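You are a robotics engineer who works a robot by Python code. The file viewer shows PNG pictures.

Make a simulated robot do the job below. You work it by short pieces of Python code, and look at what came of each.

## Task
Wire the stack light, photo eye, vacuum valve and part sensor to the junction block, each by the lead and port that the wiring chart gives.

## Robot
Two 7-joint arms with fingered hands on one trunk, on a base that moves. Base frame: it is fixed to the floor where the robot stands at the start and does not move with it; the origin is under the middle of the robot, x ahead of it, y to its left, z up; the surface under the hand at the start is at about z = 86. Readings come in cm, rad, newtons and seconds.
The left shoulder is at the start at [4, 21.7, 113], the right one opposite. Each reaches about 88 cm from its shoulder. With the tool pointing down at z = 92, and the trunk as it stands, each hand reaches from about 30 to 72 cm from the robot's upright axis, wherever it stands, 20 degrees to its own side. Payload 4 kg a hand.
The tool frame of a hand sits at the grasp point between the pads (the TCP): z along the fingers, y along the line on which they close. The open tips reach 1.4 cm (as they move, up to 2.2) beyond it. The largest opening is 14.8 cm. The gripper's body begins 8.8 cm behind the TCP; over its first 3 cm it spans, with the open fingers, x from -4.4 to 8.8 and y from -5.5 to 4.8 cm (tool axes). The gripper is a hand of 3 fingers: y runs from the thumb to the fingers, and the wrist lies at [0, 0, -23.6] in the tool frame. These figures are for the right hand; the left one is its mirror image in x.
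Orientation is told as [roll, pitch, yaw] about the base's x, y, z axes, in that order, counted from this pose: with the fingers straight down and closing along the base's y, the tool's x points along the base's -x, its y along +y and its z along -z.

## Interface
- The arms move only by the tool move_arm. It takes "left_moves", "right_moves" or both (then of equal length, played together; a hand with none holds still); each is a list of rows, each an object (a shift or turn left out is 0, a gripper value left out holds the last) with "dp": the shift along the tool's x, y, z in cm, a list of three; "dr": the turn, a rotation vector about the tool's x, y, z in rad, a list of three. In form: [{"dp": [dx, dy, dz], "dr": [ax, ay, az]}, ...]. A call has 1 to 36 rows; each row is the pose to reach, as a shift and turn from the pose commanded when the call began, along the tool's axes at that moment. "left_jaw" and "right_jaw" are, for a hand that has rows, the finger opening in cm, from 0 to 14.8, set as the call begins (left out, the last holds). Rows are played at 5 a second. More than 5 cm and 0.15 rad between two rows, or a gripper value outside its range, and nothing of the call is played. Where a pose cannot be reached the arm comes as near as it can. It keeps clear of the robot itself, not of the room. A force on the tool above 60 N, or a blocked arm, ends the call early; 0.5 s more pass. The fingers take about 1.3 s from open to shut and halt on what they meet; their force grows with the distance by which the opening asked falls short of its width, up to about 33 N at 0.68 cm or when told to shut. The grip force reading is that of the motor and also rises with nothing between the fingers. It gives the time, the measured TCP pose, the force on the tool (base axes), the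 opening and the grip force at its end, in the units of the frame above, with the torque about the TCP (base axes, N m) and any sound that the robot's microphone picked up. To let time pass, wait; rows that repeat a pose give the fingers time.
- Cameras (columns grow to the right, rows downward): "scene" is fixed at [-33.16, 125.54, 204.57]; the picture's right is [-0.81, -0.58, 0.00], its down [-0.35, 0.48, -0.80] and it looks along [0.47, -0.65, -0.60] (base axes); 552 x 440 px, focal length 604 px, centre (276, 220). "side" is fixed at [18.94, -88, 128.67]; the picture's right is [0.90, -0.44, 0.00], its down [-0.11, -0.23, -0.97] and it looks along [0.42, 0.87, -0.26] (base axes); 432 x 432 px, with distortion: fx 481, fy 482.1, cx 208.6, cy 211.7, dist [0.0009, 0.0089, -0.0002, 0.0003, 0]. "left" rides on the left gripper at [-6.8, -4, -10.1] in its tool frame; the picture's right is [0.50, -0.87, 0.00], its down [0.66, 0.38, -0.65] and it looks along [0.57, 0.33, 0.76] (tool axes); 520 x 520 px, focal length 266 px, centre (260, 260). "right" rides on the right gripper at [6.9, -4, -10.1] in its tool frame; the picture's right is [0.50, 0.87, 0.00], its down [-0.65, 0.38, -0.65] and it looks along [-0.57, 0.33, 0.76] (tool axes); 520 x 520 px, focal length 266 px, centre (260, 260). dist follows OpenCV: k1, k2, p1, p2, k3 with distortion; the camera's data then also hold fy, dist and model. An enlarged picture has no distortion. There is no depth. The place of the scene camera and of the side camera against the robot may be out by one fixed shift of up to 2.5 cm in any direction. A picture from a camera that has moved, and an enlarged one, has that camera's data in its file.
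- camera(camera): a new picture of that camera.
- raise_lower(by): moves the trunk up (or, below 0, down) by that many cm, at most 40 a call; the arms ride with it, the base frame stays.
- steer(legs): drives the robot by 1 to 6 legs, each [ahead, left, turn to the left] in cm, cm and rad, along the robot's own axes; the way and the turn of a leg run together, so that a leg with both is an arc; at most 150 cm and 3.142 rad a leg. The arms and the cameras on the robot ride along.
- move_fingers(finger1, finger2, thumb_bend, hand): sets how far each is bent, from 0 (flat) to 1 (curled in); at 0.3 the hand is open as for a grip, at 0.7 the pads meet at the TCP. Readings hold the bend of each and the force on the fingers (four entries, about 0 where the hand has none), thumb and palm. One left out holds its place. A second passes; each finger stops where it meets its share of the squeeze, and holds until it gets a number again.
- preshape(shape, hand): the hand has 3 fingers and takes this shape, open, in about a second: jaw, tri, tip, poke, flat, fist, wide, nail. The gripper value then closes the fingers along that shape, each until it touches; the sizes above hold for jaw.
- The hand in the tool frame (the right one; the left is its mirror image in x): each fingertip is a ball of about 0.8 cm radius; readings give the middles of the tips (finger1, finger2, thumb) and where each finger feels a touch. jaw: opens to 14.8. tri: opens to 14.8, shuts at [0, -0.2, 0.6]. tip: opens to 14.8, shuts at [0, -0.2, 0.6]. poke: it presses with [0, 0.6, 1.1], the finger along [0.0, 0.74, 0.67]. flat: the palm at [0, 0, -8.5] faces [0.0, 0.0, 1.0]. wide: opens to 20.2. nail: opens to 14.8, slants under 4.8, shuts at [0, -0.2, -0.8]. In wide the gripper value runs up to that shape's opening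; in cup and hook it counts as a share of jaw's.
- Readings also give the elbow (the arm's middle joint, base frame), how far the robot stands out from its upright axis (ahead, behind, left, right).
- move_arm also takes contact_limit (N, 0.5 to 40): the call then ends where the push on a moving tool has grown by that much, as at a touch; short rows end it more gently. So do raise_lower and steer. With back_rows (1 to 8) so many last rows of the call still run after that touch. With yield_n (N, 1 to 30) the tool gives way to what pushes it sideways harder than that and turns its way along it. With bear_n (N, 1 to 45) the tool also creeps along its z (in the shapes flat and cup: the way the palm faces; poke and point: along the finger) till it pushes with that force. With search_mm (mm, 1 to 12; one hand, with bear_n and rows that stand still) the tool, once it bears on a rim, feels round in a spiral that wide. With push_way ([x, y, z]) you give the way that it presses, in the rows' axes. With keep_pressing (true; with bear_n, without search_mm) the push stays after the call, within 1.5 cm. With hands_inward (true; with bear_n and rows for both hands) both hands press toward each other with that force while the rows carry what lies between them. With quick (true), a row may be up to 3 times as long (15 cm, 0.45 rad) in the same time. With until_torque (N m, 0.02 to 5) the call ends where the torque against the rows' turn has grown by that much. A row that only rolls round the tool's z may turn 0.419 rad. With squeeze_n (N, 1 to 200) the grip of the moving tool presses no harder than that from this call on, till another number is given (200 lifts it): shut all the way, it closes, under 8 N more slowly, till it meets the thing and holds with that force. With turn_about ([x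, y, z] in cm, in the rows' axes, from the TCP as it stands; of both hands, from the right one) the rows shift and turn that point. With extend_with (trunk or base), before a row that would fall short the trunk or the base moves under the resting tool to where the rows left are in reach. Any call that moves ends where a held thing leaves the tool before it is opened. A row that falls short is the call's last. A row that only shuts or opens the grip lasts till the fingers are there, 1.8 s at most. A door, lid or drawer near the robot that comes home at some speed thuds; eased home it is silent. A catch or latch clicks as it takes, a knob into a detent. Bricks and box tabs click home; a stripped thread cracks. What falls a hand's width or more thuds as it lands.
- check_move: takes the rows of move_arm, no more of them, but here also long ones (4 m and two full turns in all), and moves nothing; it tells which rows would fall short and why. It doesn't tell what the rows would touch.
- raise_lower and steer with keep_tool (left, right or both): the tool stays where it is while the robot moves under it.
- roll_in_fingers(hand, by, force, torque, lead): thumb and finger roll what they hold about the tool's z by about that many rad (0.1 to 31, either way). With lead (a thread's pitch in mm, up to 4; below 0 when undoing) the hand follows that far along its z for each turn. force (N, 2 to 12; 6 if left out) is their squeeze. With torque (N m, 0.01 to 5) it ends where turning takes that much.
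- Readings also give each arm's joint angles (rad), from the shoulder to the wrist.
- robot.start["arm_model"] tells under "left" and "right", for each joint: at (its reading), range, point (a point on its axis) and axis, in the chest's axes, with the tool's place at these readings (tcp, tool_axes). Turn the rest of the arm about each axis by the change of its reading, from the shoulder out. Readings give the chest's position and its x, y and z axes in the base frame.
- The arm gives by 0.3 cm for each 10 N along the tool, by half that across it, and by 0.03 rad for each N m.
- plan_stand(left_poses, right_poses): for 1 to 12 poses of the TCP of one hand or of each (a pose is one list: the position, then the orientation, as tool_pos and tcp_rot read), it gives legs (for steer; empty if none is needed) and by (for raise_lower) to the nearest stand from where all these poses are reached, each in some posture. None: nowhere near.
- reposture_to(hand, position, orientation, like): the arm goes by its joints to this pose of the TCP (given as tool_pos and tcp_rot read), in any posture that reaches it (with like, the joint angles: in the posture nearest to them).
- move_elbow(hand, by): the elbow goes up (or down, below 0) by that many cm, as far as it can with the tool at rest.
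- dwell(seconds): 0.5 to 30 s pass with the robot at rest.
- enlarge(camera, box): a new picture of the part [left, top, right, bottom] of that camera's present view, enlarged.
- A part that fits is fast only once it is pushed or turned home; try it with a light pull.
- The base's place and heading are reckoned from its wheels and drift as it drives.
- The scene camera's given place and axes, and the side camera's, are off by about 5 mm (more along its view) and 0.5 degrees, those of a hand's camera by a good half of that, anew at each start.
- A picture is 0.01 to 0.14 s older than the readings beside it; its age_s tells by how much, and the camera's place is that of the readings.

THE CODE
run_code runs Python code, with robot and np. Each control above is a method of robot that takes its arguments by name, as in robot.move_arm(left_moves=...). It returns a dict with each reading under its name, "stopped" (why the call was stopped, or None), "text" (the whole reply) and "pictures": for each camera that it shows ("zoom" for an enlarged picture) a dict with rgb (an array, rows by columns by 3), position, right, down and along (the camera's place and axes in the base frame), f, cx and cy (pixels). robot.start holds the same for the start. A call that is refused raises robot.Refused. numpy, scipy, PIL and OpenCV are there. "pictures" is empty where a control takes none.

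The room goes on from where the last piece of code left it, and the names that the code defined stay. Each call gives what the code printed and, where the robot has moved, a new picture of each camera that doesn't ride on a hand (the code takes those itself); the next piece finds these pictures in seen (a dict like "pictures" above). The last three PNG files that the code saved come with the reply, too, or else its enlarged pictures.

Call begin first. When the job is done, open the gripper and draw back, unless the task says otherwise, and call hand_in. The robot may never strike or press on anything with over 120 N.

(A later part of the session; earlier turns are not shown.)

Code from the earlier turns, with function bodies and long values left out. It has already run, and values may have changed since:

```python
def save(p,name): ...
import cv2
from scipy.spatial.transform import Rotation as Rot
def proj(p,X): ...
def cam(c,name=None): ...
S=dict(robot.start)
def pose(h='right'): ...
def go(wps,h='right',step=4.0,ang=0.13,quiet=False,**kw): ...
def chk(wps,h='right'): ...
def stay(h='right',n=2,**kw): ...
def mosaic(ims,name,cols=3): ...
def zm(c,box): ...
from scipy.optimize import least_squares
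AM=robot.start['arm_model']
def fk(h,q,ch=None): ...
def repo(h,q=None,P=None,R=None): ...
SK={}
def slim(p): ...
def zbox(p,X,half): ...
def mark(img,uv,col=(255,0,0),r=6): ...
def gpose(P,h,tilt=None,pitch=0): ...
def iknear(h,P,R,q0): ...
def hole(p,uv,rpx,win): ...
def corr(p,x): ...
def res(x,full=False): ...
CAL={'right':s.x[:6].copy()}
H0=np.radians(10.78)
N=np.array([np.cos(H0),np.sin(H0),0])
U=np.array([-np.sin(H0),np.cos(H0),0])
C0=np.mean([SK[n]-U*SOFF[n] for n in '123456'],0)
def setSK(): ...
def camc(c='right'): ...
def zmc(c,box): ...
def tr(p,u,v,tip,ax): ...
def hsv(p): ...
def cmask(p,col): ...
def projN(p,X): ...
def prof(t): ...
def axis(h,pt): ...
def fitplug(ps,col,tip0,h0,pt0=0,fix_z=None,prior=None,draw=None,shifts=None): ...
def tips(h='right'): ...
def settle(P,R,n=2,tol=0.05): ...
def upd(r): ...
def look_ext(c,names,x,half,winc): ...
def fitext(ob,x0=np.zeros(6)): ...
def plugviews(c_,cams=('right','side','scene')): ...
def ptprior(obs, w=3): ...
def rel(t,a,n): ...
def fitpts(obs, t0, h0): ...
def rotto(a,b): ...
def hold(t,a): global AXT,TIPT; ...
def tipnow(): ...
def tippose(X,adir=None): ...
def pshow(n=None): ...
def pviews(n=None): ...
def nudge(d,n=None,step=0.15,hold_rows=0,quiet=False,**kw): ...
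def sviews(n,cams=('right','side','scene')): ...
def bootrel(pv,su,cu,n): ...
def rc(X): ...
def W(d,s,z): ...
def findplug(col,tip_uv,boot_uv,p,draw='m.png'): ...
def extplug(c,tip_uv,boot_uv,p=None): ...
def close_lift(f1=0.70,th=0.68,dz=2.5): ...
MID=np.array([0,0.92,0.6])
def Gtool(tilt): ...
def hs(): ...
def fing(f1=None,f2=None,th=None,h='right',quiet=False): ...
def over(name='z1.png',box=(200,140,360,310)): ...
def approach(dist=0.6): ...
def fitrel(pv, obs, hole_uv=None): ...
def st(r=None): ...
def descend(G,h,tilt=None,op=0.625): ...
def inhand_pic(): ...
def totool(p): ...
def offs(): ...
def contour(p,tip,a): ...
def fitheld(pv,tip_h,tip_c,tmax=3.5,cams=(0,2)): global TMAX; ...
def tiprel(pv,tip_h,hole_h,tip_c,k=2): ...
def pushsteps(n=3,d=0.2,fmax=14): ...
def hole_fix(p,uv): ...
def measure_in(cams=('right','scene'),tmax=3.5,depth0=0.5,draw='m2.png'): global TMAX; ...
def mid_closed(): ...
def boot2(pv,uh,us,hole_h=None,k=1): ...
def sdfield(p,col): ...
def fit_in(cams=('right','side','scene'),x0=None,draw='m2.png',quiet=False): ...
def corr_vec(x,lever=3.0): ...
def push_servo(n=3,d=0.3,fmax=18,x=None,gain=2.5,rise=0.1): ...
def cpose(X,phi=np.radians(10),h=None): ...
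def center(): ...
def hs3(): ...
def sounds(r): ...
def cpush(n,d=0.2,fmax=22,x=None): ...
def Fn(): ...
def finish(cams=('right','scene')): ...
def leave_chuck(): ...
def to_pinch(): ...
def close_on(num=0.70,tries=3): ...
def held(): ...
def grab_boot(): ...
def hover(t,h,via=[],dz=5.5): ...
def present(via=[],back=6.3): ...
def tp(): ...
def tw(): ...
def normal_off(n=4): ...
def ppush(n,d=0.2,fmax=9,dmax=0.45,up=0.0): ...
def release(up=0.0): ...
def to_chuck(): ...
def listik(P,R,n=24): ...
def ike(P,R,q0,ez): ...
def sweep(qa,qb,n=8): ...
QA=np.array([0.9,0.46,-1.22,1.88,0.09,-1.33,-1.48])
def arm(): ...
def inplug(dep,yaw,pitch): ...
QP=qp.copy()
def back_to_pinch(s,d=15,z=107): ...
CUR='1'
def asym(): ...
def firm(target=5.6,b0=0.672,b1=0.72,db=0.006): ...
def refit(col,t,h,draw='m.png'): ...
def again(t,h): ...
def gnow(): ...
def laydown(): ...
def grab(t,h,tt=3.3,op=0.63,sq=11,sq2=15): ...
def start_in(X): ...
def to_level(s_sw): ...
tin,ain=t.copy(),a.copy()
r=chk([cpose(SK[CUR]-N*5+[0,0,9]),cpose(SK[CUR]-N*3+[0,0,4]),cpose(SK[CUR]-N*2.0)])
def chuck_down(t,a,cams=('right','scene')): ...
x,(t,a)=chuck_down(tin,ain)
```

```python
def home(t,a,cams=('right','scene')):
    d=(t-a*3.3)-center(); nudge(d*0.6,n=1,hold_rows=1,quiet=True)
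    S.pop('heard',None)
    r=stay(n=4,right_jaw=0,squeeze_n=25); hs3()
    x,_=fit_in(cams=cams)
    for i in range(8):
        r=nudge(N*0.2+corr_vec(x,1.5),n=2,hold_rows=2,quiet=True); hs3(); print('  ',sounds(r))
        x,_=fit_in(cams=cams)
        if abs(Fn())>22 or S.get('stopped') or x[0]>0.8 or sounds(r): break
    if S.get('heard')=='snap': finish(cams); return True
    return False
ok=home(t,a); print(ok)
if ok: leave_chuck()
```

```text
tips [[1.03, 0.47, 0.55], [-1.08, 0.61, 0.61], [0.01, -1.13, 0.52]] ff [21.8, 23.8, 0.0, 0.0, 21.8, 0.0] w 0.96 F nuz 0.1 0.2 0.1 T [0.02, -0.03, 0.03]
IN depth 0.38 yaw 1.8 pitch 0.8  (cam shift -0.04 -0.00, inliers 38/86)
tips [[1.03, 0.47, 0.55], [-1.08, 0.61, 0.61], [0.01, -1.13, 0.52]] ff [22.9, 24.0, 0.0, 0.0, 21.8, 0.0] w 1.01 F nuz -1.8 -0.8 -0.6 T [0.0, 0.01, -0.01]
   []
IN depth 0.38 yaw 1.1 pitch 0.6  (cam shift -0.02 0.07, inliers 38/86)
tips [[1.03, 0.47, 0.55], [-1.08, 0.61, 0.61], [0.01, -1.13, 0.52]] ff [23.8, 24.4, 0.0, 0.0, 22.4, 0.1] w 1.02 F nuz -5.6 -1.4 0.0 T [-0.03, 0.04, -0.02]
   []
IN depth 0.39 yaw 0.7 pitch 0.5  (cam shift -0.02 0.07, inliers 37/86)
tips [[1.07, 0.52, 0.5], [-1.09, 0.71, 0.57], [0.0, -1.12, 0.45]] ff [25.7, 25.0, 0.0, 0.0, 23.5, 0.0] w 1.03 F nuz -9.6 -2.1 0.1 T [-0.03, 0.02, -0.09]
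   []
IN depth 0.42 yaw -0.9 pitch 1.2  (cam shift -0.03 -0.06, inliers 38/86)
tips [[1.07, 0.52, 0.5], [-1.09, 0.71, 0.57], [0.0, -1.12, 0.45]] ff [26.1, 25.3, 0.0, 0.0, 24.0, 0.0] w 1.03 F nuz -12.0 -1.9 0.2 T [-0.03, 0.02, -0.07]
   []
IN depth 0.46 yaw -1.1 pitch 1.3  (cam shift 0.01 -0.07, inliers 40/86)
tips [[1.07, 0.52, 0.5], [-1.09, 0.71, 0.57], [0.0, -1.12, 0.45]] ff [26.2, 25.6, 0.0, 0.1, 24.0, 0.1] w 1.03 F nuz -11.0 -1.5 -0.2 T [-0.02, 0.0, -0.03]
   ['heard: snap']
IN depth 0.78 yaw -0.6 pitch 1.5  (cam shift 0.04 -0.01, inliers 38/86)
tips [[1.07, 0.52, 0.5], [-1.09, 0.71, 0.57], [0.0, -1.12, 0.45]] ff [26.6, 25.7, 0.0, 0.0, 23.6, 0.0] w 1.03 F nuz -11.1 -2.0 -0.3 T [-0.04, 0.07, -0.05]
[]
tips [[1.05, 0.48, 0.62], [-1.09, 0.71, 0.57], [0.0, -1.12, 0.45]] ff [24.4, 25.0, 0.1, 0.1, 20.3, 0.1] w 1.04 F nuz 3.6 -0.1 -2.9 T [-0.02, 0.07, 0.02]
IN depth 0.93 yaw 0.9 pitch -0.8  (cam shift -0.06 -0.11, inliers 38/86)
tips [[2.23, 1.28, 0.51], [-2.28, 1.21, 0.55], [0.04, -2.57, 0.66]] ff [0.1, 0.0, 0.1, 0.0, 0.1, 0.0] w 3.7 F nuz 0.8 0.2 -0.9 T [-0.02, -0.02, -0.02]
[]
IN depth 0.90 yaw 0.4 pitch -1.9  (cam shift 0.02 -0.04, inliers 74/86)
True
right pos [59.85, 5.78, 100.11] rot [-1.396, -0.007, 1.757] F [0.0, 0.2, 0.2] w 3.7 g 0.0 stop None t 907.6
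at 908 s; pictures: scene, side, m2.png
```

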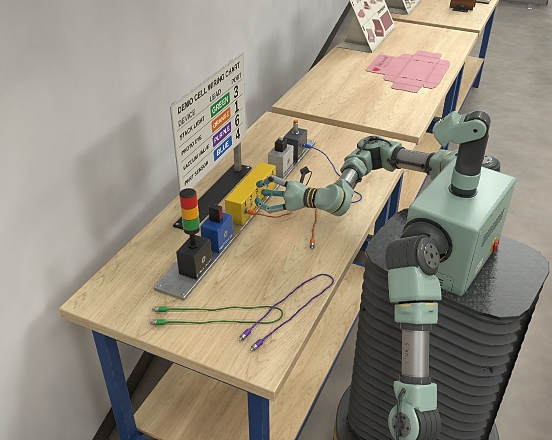

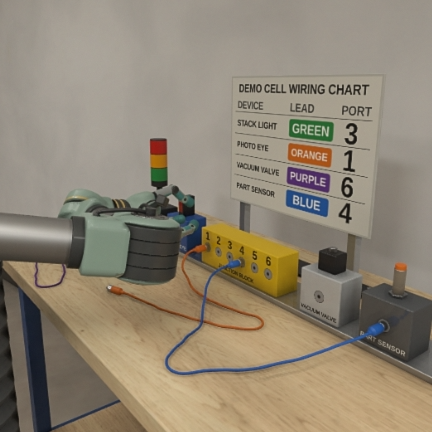

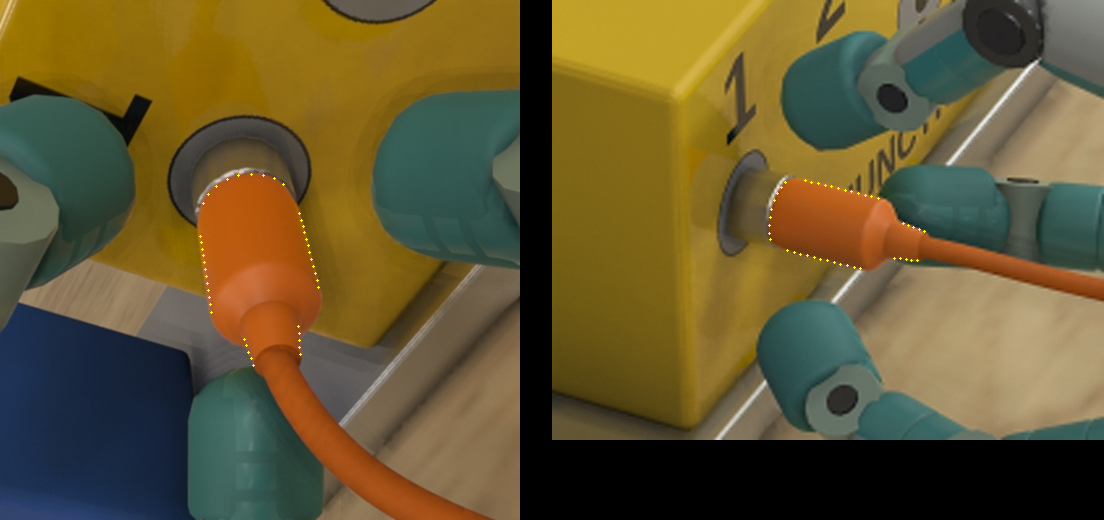

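```python
go([cpose(W(9,6,105))],step=3,quiet=True)
back_to_pinch(-2)
def vchest(d,s,hd):
    c=W(d,s,112.62); return c,Rot.from_euler('z',hd).as_matrix()
def ikv(P,R,q0,ch):
    rg=np.array(AM['right']['range']); mid=rg.mean(1);half=(rg[:,1]-rg[:,0])/2
    def f(q):
        p,r,_=fk('right',q,ch); return np.r_[p-P,20*Rot.from_matrix(r@R.T).as_rotvec(),0.3*((q-mid)/half)**3]
    s=least_squares(f,np.clip(q0,rg[:,0]+.01,rg[:,1]-.01),bounds=(rg[:,0],rg[:,1])); return np.round(s.x,2),round(np.linalg.norm(s.fun[:6]),2)
print(rc(np.r_[S['robot x, y, heading'][:2],0]))
pc=camc('scene'); zP=zmc('scene',[230,295,290,355]); zG=zmc('scene',[140,285,200,345]); mosaic([zP['rgb'],zG['rgb']],'m.png',2)
for sb in (36,40):
    ch=vchest(65.4,sb,H0); print('base s',sb)
    for n in ('valve','6','3','eye','stack'):
        print(n,ikv(*gpose(SK[n]-N*2,H0),QP,ch),ikv(*cpose(SK[n]-N*2),QA,ch))
    for X_,h_ in (((36.2,44,86.7),89),((31.8,45,86.7),83),((60.5,47.5,86.7),40),((57.6,51.4,86.7),40)):
        print(np.round(rc(np.array(X_))),ikv(*gpose(np.array(X_),np.radians(h_)),QP,ch))
```

```text
q [1.485, 0.576, -1.538, 2.351, 0.745, -1.95, -0.974] elbow [ 37.6 -29.6 110.4] wrist [ 35.1  -1.8 111.3] F [-0.8, 0.2, 0.2] None
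[ 2.07  0.46 -1.73  1.79 -1.99  1.63  0.66] 0.0012323975325368955
0.00 tcp [ 12.  -2. 107.] cam [ 21.  -9. 113.] wrist [ 35.  -2. 111.] elbow [ 38. -30. 110.]
0.25 tcp [ 12.  12. 119.] cam [ 16.  -1. 117.] wrist [ 31.  -1. 115.] elbow [ 37. -29. 115.]
0.50 tcp [ 21.  21. 120.] cam [ 16.   9. 119.] wrist [ 28.  -1. 119.] elbow [ 37. -28. 120.]
0.75 tcp [ 21.  16. 109.] cam [ 16.   6. 115.] wrist [ 26.  -2. 124.] elbow [ 38. -27. 124.]
1.00 tcp [ 14.  -2. 108.] cam [ 15.  -9. 119.] wrist [ 24.  -2. 129.] elbow [ 39. -26. 129.]
right pos [53.75, -7.47, 107.93] rot [-0.42, 0.0, 1.761] F [0.2, -0.2, 0.1] w 3.66 g 0.1 stop None t 916.4
  q [2.079, 0.468, -1.726, 1.806, -1.986, 1.63, 0.661] elbow [33.91, -35.2, 128.91]
bend [0.47, 0.47, 1.0] tips [[4.41, 2.54, 0.65], [-4.38, 2.54, 0.58]] ff [0.0, 0.0] 0.1 touch None F [0.03, -0.03, -0.04] z [106.28 106.34]
[65.42 15.42  0.  ]
base s 36
valve (array([ 1.6 ,  0.9 , -1.59,  0.63, -1.84,  1.4 , -0.7 ]), np.float64(0.0)) (array([ 0.46,  1.2 , -0.58,  1.33, -0.92,  0.05, -0.99]), np.float64(0.0))
6 (array([ 1.64,  0.97, -1.65,  1.22, -2.02,  1.37, -0.11]), np.float64(0.0)) (array([ 0.71,  1.23, -1.02,  1.73, -0.23, -0.52, -1.28]), np.float64(0.0))
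3 (array([ 1.69,  0.85, -1.73,  1.46, -2.13,  1.38,  0.27]), np.float64(0.0)) (array([ 0.75,  1.05, -1.07,  1.95, -0.01, -0.95, -1.39]), np.float64(0.0))
eye (array([ 1.76,  0.44, -1.86,  1.49, -2.16,  1.4 ,  0.72]), np.float64(0.0)) (array([ 0.77,  0.52, -1.09,  1.99,  0.09, -1.51, -1.46]), np.float64(0.0))
stack (array([ 1.76,  0.12, -1.87,  1.29, -2.12,  1.42,  0.82]), np.float64(0.0)) (array([ 0.84,  0.19, -1.19,  1.79,  0.07, -1.7 , -1.39]), np.float64(0.0))
[22. 52. 87.] (array([ 1.6 ,  0.05, -1.72,  1.68, -2.01,  1.19, -0.02]), np.float64(0.0))
[26. 54. 87.] (array([ 1.63, -0.02, -1.75,  1.8 , -2.13,  1.21,  0.3 ]), np.float64(0.0))
[-3. 51. 87.] (array([ 1.51, -0.4 , -1.64,  0.26, -1.96,  1.27, -0.18]), np.float64(0.4))
[-0. 55. 87.] (array([ 1.5 , -0.4 , -1.58,  0.42, -2.11,  1.28,  0.  ]), np.float64(1.02))
base s 40
valve (array([ 1.59,  0.77, -1.57,  0.21, -1.77,  1.44, -1.01]), np.float64(0.62)) (array([ 0.43,  1.12, -0.35,  1.15, -0.99,  0.3 , -1.18]), np.float64(0.0))
6 (array([ 1.62,  0.98, -1.63,  1.1 , -1.98,  1.37, -0.26]), np.float64(0.0)) (array([ 0.68,  1.26, -0.99,  1.63, -0.37, -0.38, -1.2 ]), np.float64(0.0))
3 (array([ 1.67,  0.9 , -1.7 ,  1.4 , -2.1 ,  1.38,  0.15]), np.float64(0.0)) (array([ 0.74,  1.13, -1.05,  1.89, -0.06, -0.81, -1.37]), np.float64(0.0))
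eye (array([ 1.75,  0.53, -1.84,  1.52, -2.17,  1.4 ,  0.66]), np.float64(0.0)) (array([ 0.77,  0.63, -1.08,  2.01,  0.1 , -1.44, -1.45]), np.float64(0.0))
stack (array([ 1.76,  0.22, -1.87,  1.37, -2.13,  1.41,  0.81]), np.float64(0.0)) (array([ 0.8 ,  0.29, -1.15,  1.87,  0.07, -1.65, -1.44]), np.float64(0.0))
[22. 52. 87.] (array([ 1.6 ,  0.16, -1.72,  1.78, -2.02,  1.19, -0.02]), np.float64(0.0))
[26. 54. 87.] (array([ 1.63,  0.09, -1.76,  1.91, -2.15,  1.21,  0.31]), np.float64(0.0))
[-3. 51. 87.] (array([ 1.54, -0.2 , -1.71,  0.6 , -1.96,  1.27, -0.02]), np.float64(0.01))
[-0. 55. 87.] (array([ 1.54, -0.29, -1.71,  0.57, -1.99,  1.28,  0.04]), np.float64(0.02))
at 920 s; pictures: scene, side, m.png
```

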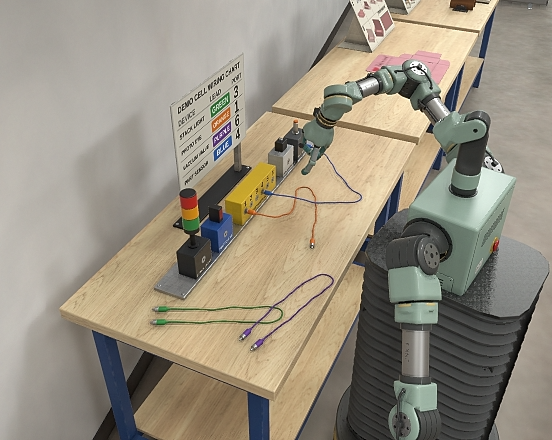

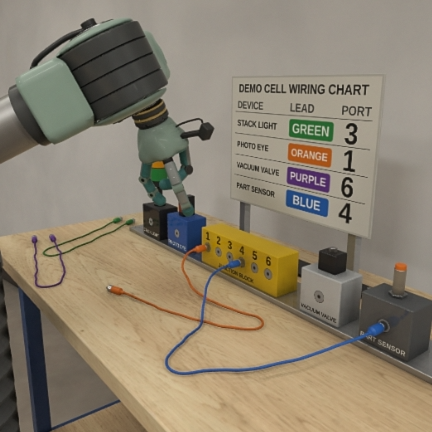

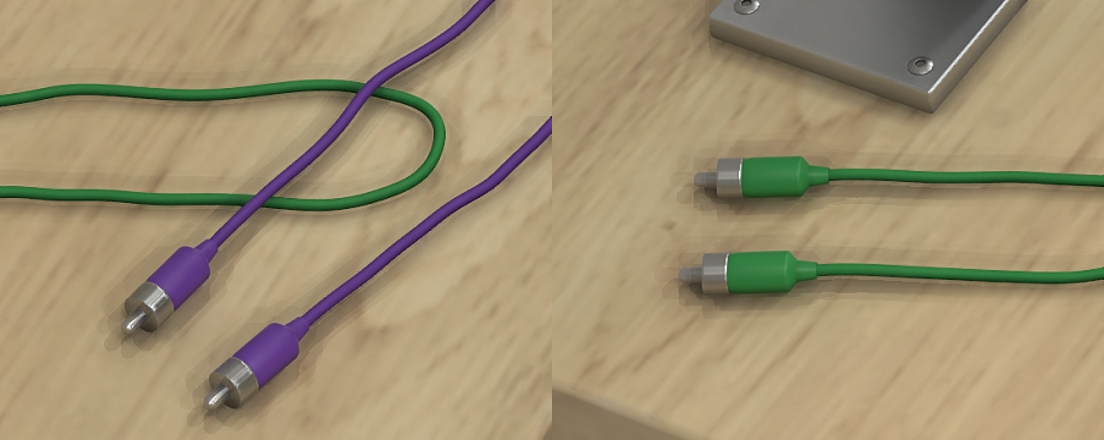

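```python
go([gpose(W(22,-2,106),H0)],step=3,quiet=True)
def drive_to(d,s,hd):
    x,y,th=S['robot x, y, heading']; tgt=W(d,s,0)[:2]; 
    mid=th+(hd-th)/2; dv=tgt-np.array([x,y]); c_,s_=np.cos(mid),np.sin(mid)
    leg=[float(c_*dv[0]+s_*dv[1]),float(-s_*dv[0]+c_*dv[1]),float(hd-th)]; print(leg)
    r=upd(robot.steer(legs=[leg])); print(r['text'][:200]); print(S['robot x, y, heading'],rc(np.r_[S['robot x, y, heading'][:2],0]),S.get('stopped'))
drive_to(65.6,36,H0)
print(CAL)
```

```text
[-2.129197698704961, 20.47209395658399, 0.1901464933649887]
clock: 923.6
left_tool_pos: [-28.82, 75.41, 38.85]
left_tcp_rot: [0.174, -0.032, 1.256]
left_force: [0.4, -0.6, 0.0]
left_ft_torque: [0.0, 0.02, 0.01]
left_grip_width: 14.78
left_grasp_force: 0.0
left
[-3.97, 19.92, 0.185] [65.94 35.71  0.  ] None
{'right': array([ 0.03,  0.18, -0.32, -0.  , -0.  ,  0.  ]), 'side': array([ 0.8 ,  0.54,  1.32, -0.  , -0.  , -0.  ]), 'scene': array([-0.72,  0.97, -0.21, -0.  , -0.  , -0.  ])}
at 924 s; pictures: scene, side
```

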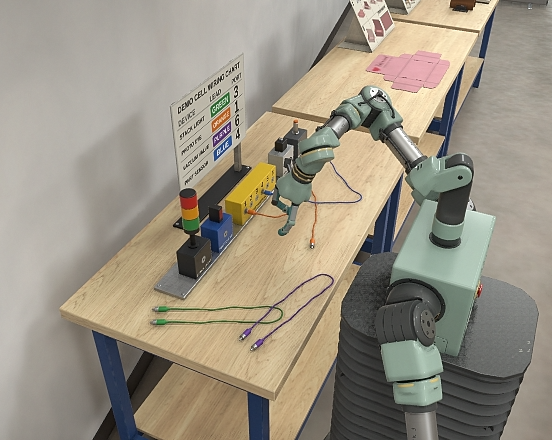

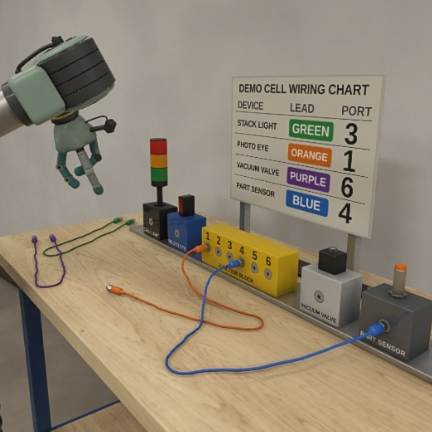

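```python
FREE=['stack','eye','2','3','5','6','valve']
def reg_views(poses,winc=1.0):
    OB=[];IMS=[]
    for d_,s_,z_,hh,tl in poses:
        go([gpose(W(d_,s_,z_),H0+np.radians(hh),np.radians(tl))],step=3,ang=0.1,quiet=True); stay(n=2)
        p=camc()
        for n in FREE:
            if (SK[n]-p['position'])@p['along']<5 or np.linalg.norm(SK[n]-p['position'])>32: continue
            uv=proj(p,SK[n])
            if not(25<uv[0]<495 and 25<uv[1]<495): continue
            z=zmc('right',zbox(p,SK[n],43)); dist=(SK[n]-z['position'])@z['along']
            hh_=hole(z,proj(z,SK[n]),0.2*z['f']/dist,winc*z['f']/dist)
            im=np.array(z['rgb']).astype(np.uint8).copy()
            cv2.drawMarker(im,tuple(int(v) for v in proj(z,SK[n])),(0,255,0),cv2.MARKER_CROSS,15,2)
            if hh_ is not None: mark(im,hh_[0],r=14)
            cv2.putText(im,'%d:'%len(OB)+n+(' %.2f'%hh_[1] if hh_ else ''),(5,35),0,1.2,(255,255,255),2)
            OB.append((slim(z),n,None if hh_ is None else hh_[0])); IMS.append(cv2.resize(im,(260,260)))
    mosaic(IMS,'m.png',6); return OB
OB=reg_views([(13,30,97,0,35),(13,17,97,0,35),(13,-3,99,0,35),(14,-14,99,-25,35)])
```

```text
at 933 s; pictures: scene, side, m.png
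```

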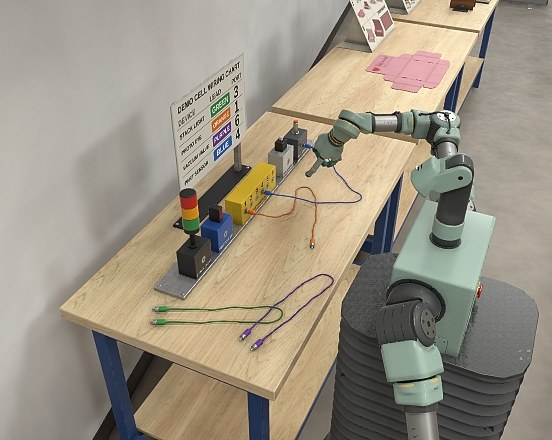

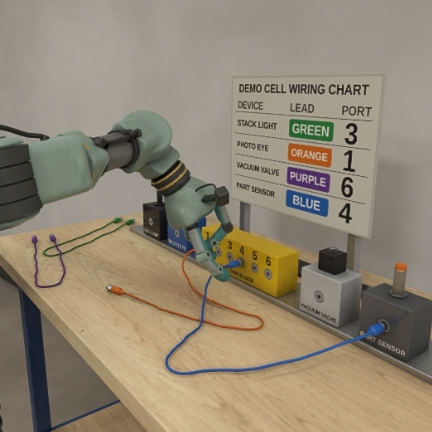

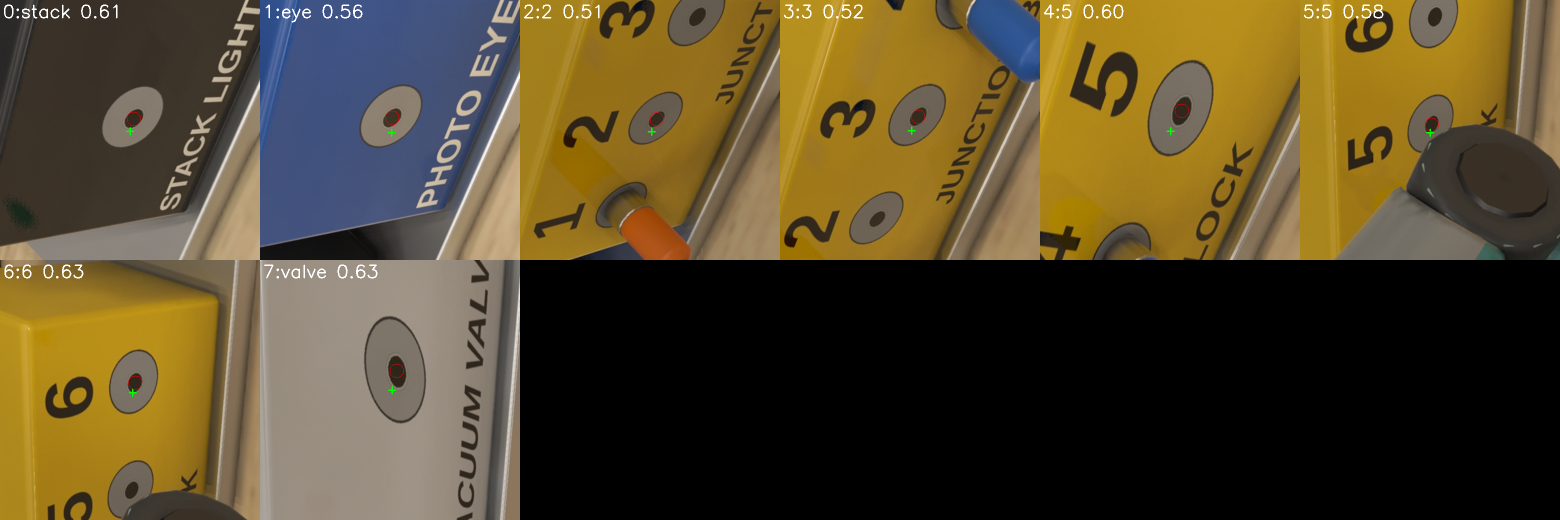

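```python
TW=[np.eye(3),np.zeros(3)]
def fixw(p,c):
    if c in ('side','scene'):
        p=dict(p); p['position']=TW[0]@p['position']+TW[1]
        for k in ('right','down','along'): p[k]=TW[0]@np.array(p[k])
    return p
def camc(c='right'):
    p=cam(c); return fixw(corr(p,CAL[c]),c) if c in CAL else p
def zmc(c,box):
    p=zm(c,box); return fixw(corr(p,CAL[c]),c) if c in CAL else p
def register(OB,skip=()):
    global C0,H0,N,U
    ob=[o for i,o in enumerate(OB) if o[2] is not None and i not in skip]
    def tf(x):
        Rz=Rot.from_euler('z',x[2]).as_matrix(); return Rz,C0+N*x[0]+U*x[1]+np.array([0,0,x[3]])-Rz@C0
    def f(x):
        Rz,tt=tf(x); r=[]
        for p,n,uv in ob:
            X=Rz@SK[n]+tt; r+=list((proj(p,X)-uv)*((X-p['position'])@p['along'])/p['f'])
        return np.r_[r,x[3]*2]
    s=least_squares(f,np.zeros(4)); print('drift n,u,deg,z',s.x[0],s.x[1],np.degrees(s.x[2]),s.x[3],'res',s.fun)
    Rz,tt=tf(s.x); TW[1]=Rz@TW[1]+tt; TW[0]=Rz@TW[0]
    C0=Rz@C0+tt; H0+=s.x[2]; N=Rz@N; U=Rz@U; setSK()
register(OB)
COL='orange'; CUR='eye'
zc=zmc('scene',[285,215,335,265]); save(zc['rgb'],'m.png') if False else mosaic([zc['rgb']],'m.png',1)
```

```text
drift n,u,deg,z -0.03879763461313133 -0.45321772991163545 -0.2294101169974657 -0.0008946580547286231 res [-0.04 -0.07  0.09  0.03 -0.02  0.07 -0.03  0.07 -0.05  0.07  0.   -0.08 -0.   -0.08 -0.02 -0.02 -0.  ]
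at 933 s; pictures: m.png
```

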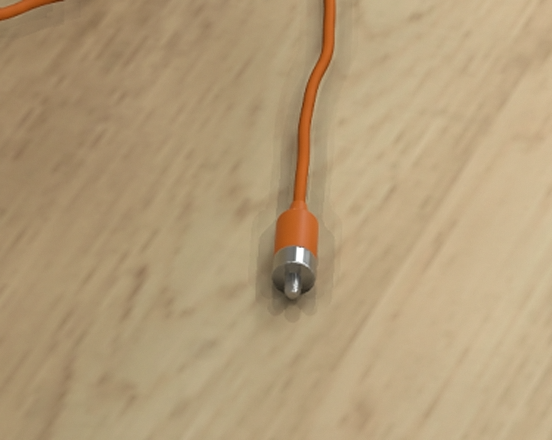

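```python
t,h=extplug('scene',(292,294),(301,204),zc); print(rc(t),np.degrees(h))
fing(0.52,0.52,quiet=True)
go([gpose(W(20,0,99),np.radians(50))],step=3,ang=0.1,quiet=True); arm()
t,h=hover(t,h)
print(grab(t,h,sq2=14))
```

```text
[23.99 12.96 86.7 ] 119.33740748779908
q [2.155, 1.292, -1.979, 1.962, -1.773, 1.468, -0.468] elbow [ 50.8 -19.8 118.8] wrist [ 27.3  -5.8 121.9] F [-0.3, -0.4, 0.2] None
[1.923, 1.042, -1.991, 1.845, -1.468, 1.491, -1.663] [ 42.06 -15.37 118.79] None
fit tip [41.47  5.11 86.7 ] head 119.9 pitch 0.0 med res 0.008 n [49]
score 0.017
[24.08 13.02 86.7 ] 119.85181866724301
touch world z [85.97, None] tip z [86.97 87.  ] ff [1.6, 0.1] x [1.43, None] [1.93, -1.64] [0.63, 0.63, 1.0]
lat -0.013924059922935217 along -3.5634003150436087
touch world z [86.9, 87.0] tip z [87.21 87.21] ff [0.5, 0.4] x [0.71, -0.74] [1.38, -1.4] [0.65, 0.66, 1.0]
touch world z [86.77, 86.89] tip z [87.03 87.13] ff [1.5, 1.5] x [0.69, -0.83] [1.31, -1.42] [0.66, 0.66, 1.0]
touch world z [86.46, 86.88] tip z [86.97 86.94] ff [6.9, 3.2] x [0.71, -0.81] [1.31, -1.4] [0.66, 0.65, 1.0]
touch world z [87.83, 87.76] tip z [87.81 87.99] ff [2.3, 2.0] x [0.57, -0.81] [1.2, -1.4] [0.65, 0.65, 1.0]
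touch below tip [0.11 0.18] ff [2.5, 2.4] [[1.34, 0.72, 0.92], [-1.29, 0.67, 0.83]]
touch below tip [0.21 0.16] ff [4.4, 4.4] [[1.3, 0.51, 0.76], [-1.24, 0.46, 0.77]]
asym 0.06 0.05 -0.01
True
at 959 s; pictures: scene, side, m2.png, m.png
```

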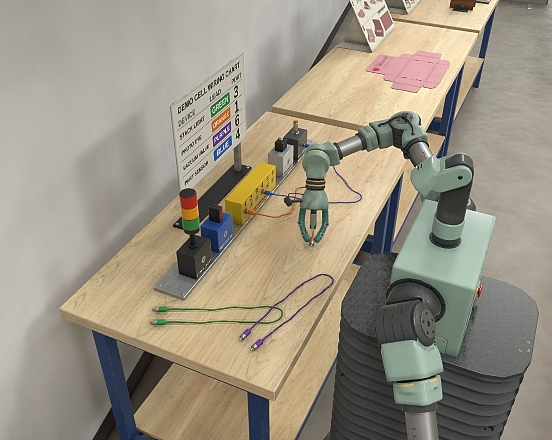

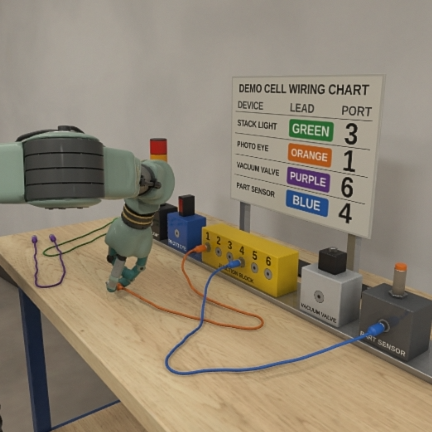

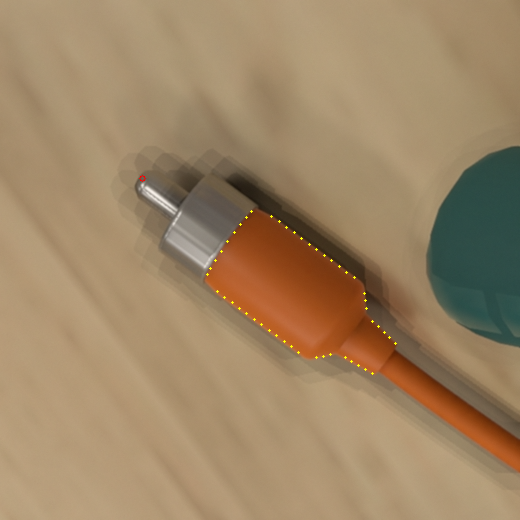

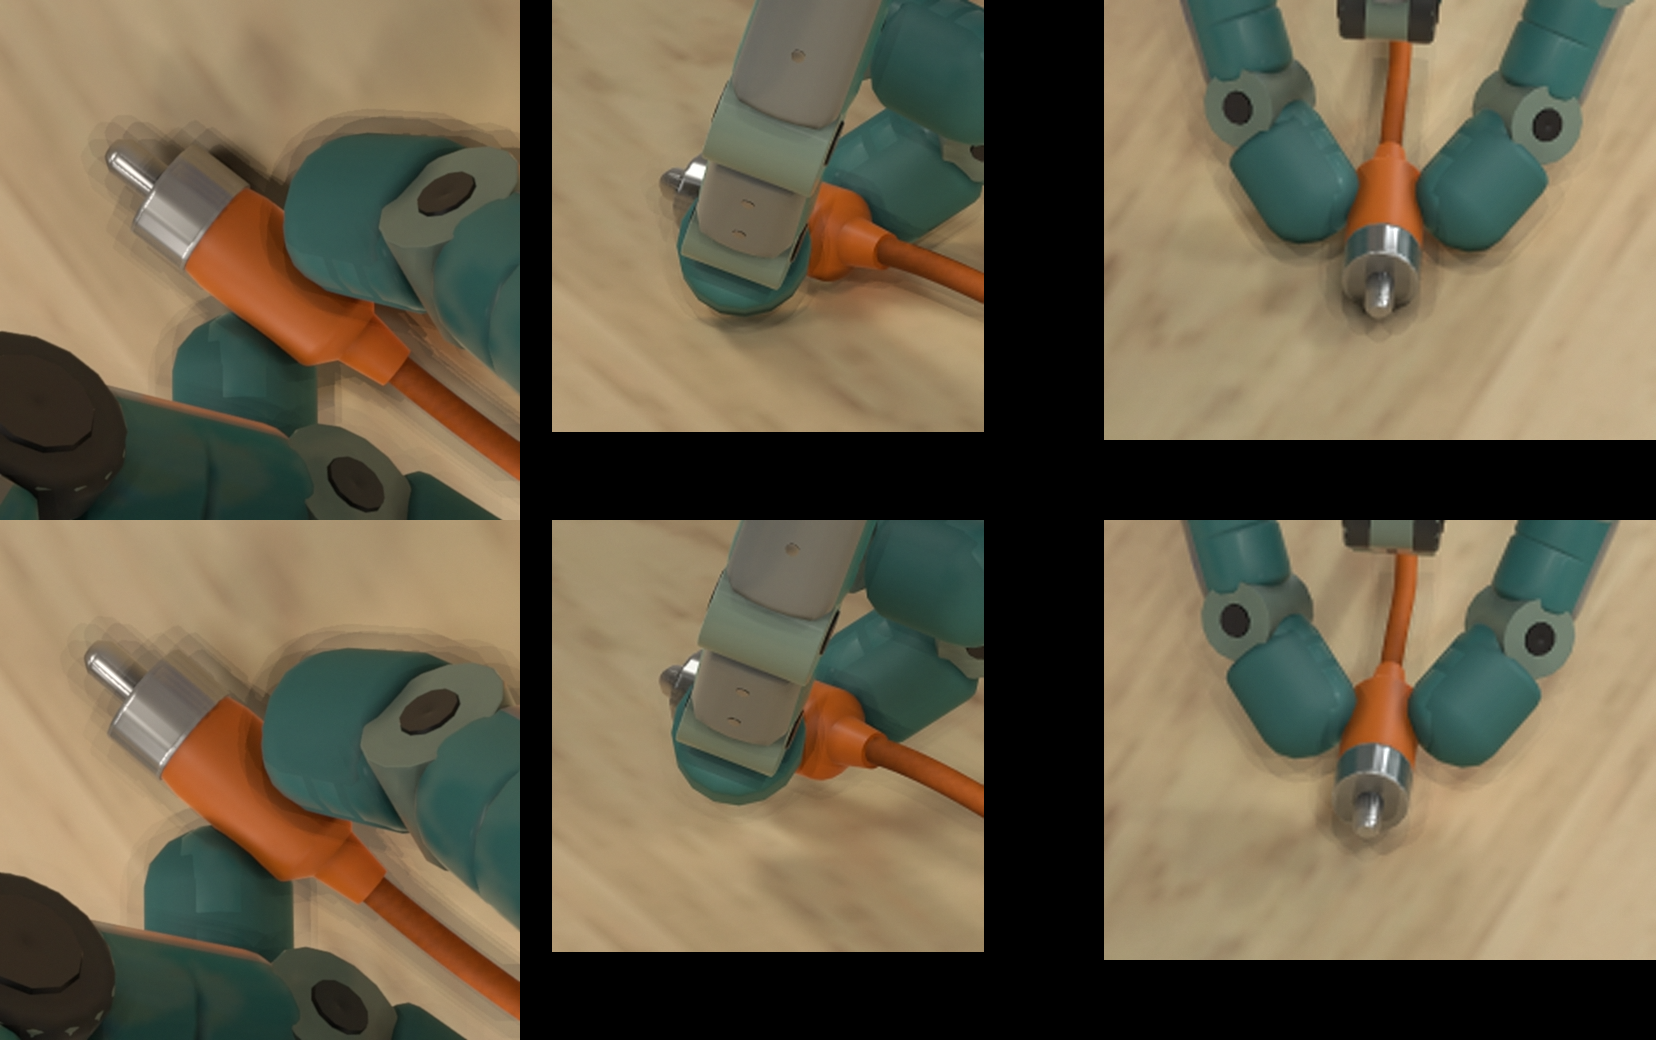

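```python
go([gpose(W(23.5,14,88.8),np.radians(112)),gpose(W(22,22,88.8),np.radians(90)),gpose(W(16,26,89),np.radians(45))],step=1.2,ang=0.06); tw(); arm()
if held(): pv=present(); normal_off(2); print(asym())
```

```text
right pos [47.41, 19.8, 89.9] rot [-0.422, 0.002, 2.364] F [-0.3, 0.3, -0.1] w 3.88 g 4.6 stop None t 965.6
touch world z [88.71, 88.91] tip z [89.   89.01] ff [4.2, 4.1] x [0.68, -0.6] [1.3, -1.24] [0.66, 0.67, 1.0]
q [1.789, 0.641, -1.906, 2.065, -2.189, 1.21, 0.583] elbow [ 31.7  -5.2 118.6] wrist [ 24.   20.8 111.6] F [-0.3, 0.3, -0.1] None
right pos [57.86, 17.99, 92.78] rot [-0.415, 0.004, 1.749] F [0.6, -0.1, -1.2] w 3.88 g 4.0 stop None t 967.6
bend [0.66, 0.67, 1.0] tips [[1.3, 0.51, 0.76], [-1.24, 0.46, 0.77]] ff [4.2, 4.1] 0.0 touch [[0.72, 0.61, 1.01], [-0.55, 0.5, 0.91], None] F [-0.37, -0.08, -0.14] z [91.84 91.84]
touch below tip [0.22 0.08] ff [4.2, 4.1] [[1.3, 0.51, 0.76], [-1.24, 0.46, 0.77]]
(np.float64(0.06000000000000005), np.float64(0.04999999999999999), np.float64(-0.010000000000000009))
at 969 s; pictures: scene, side, m.png
```

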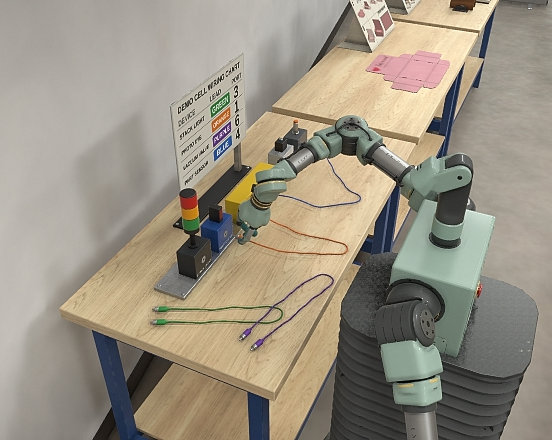

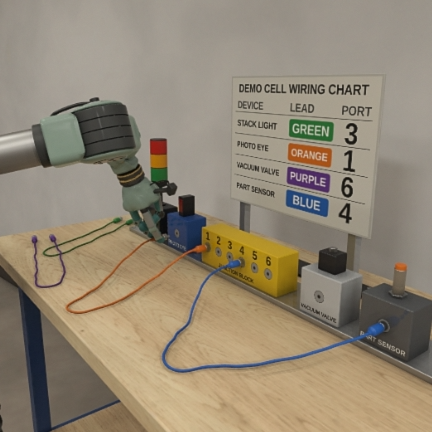

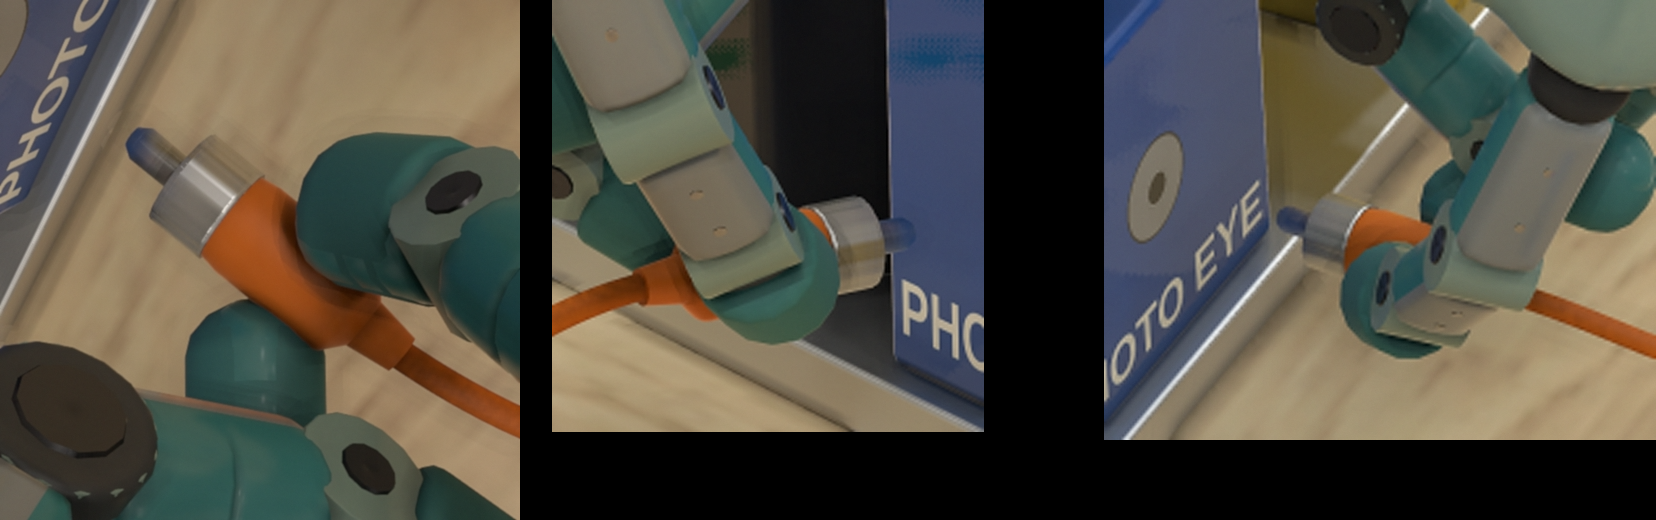

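```python
P,R=pose()
t,a=fitpts([(pv[0],0,131,134),(pv[0],4.95,403,355),(pv[1],0,364,232),(pv[1],4.95,89,289),(pv[2],0,173,217)],P+R@MID+N*3,H0)
rel(t,a,CUR); hold(t,a); pv=approach(0.6)
```

```text
res [-0.01 -0.03 -0.01 -0.03 -0.04 -0.   -0.02 -0.01  0.   -0.  ]
tip rel eye: ahead -2.40 left -0.37 up -0.17 | yaw err -2.4 pitch 0.5
in hand [ 0.06 -2.37  2.61] [ 0.04 -0.92  0.4 ]
tip rel eye: ahead -0.63 left -0.08 up 0.22 | yaw err -0.1 pitch 0.1
bend [0.66, 0.67, 1.0] tips [[1.28, 0.61, 0.77], [-1.24, 0.46, 0.77]] ff [4.3, 4.0] 0.0 touch [[0.7, 0.53, 0.98], [-0.63, 0.52, 0.9], None] F [-0.13, -0.21, -0.13] z [92.18 92.24]
at 972 s; pictures: scene, side, m.png
```

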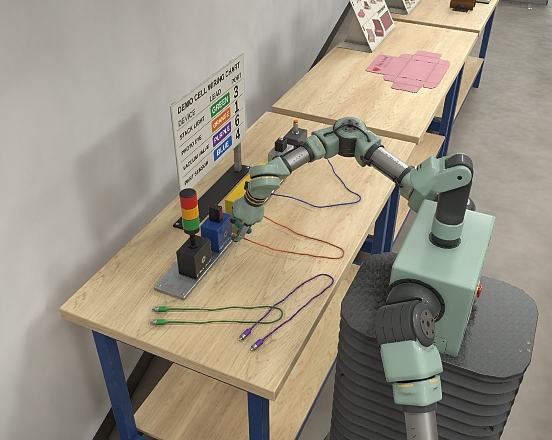

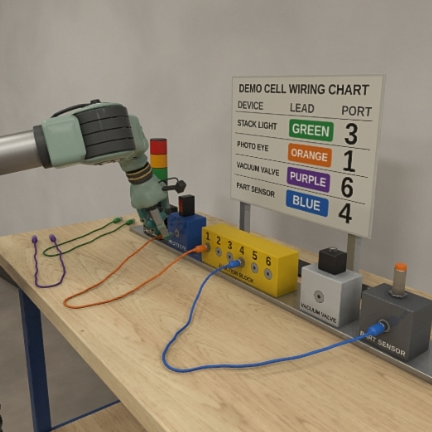

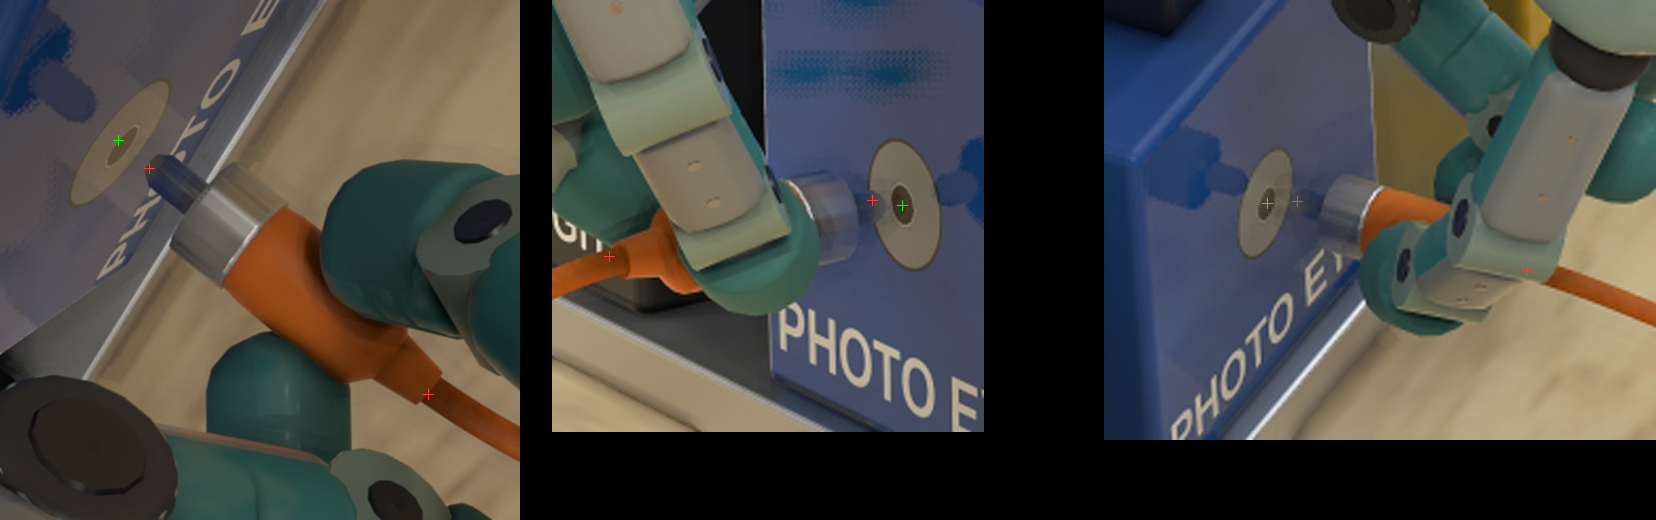

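```python
X1=tiprel(pv,(151,161),(122,146),(188,203))
X2=tiprel(pv,(151,161),(122,146),(333,205),k=1)
x,_=start_in((X1+X2)/2)
```

```text
tip ahead -0.47 left -0.14 up 0.07 [0.01 0.01]
tip ahead -0.49 left -0.20 up 0.15 [0.02 0.02]
in hand [ 0.15 -2.46  2.77] [ 0.04 -0.92  0.4 ]
tip -0.11 0.15 -0.08 | F n,u,z -1.1 -0.3 0.0 | fing [4.2, 4.0] [[1.28, 0.61, 0.77], [-1.24, 0.46, 0.77]] |  []
tip 0.39 0.03 -0.15 | F n,u,z -1.1 0.0 -0.3 | fing [4.6, 4.3] [[1.31, 0.64, 0.91], [-1.18, 0.46, 0.71]] |  []
tip 0.30 0.06 -0.13 | F n,u,z -2.0 -0.2 -0.0 | fing [4.7, 4.7] [[1.31, 0.64, 0.91], [-1.18, 0.46, 0.71]] |  []
touch world z [91.61, 91.83] tip z [91.81 92.07] ff [4.7, 4.7] x [0.72, -0.56] [1.31, -1.18] [0.65, 0.67, 1.0]
IN depth 0.06 yaw -0.3 pitch 0.6  (cam shift -0.05 -0.07, inliers 65/135)
at 975 s; pictures: scene, side, m.png, m2.png
```

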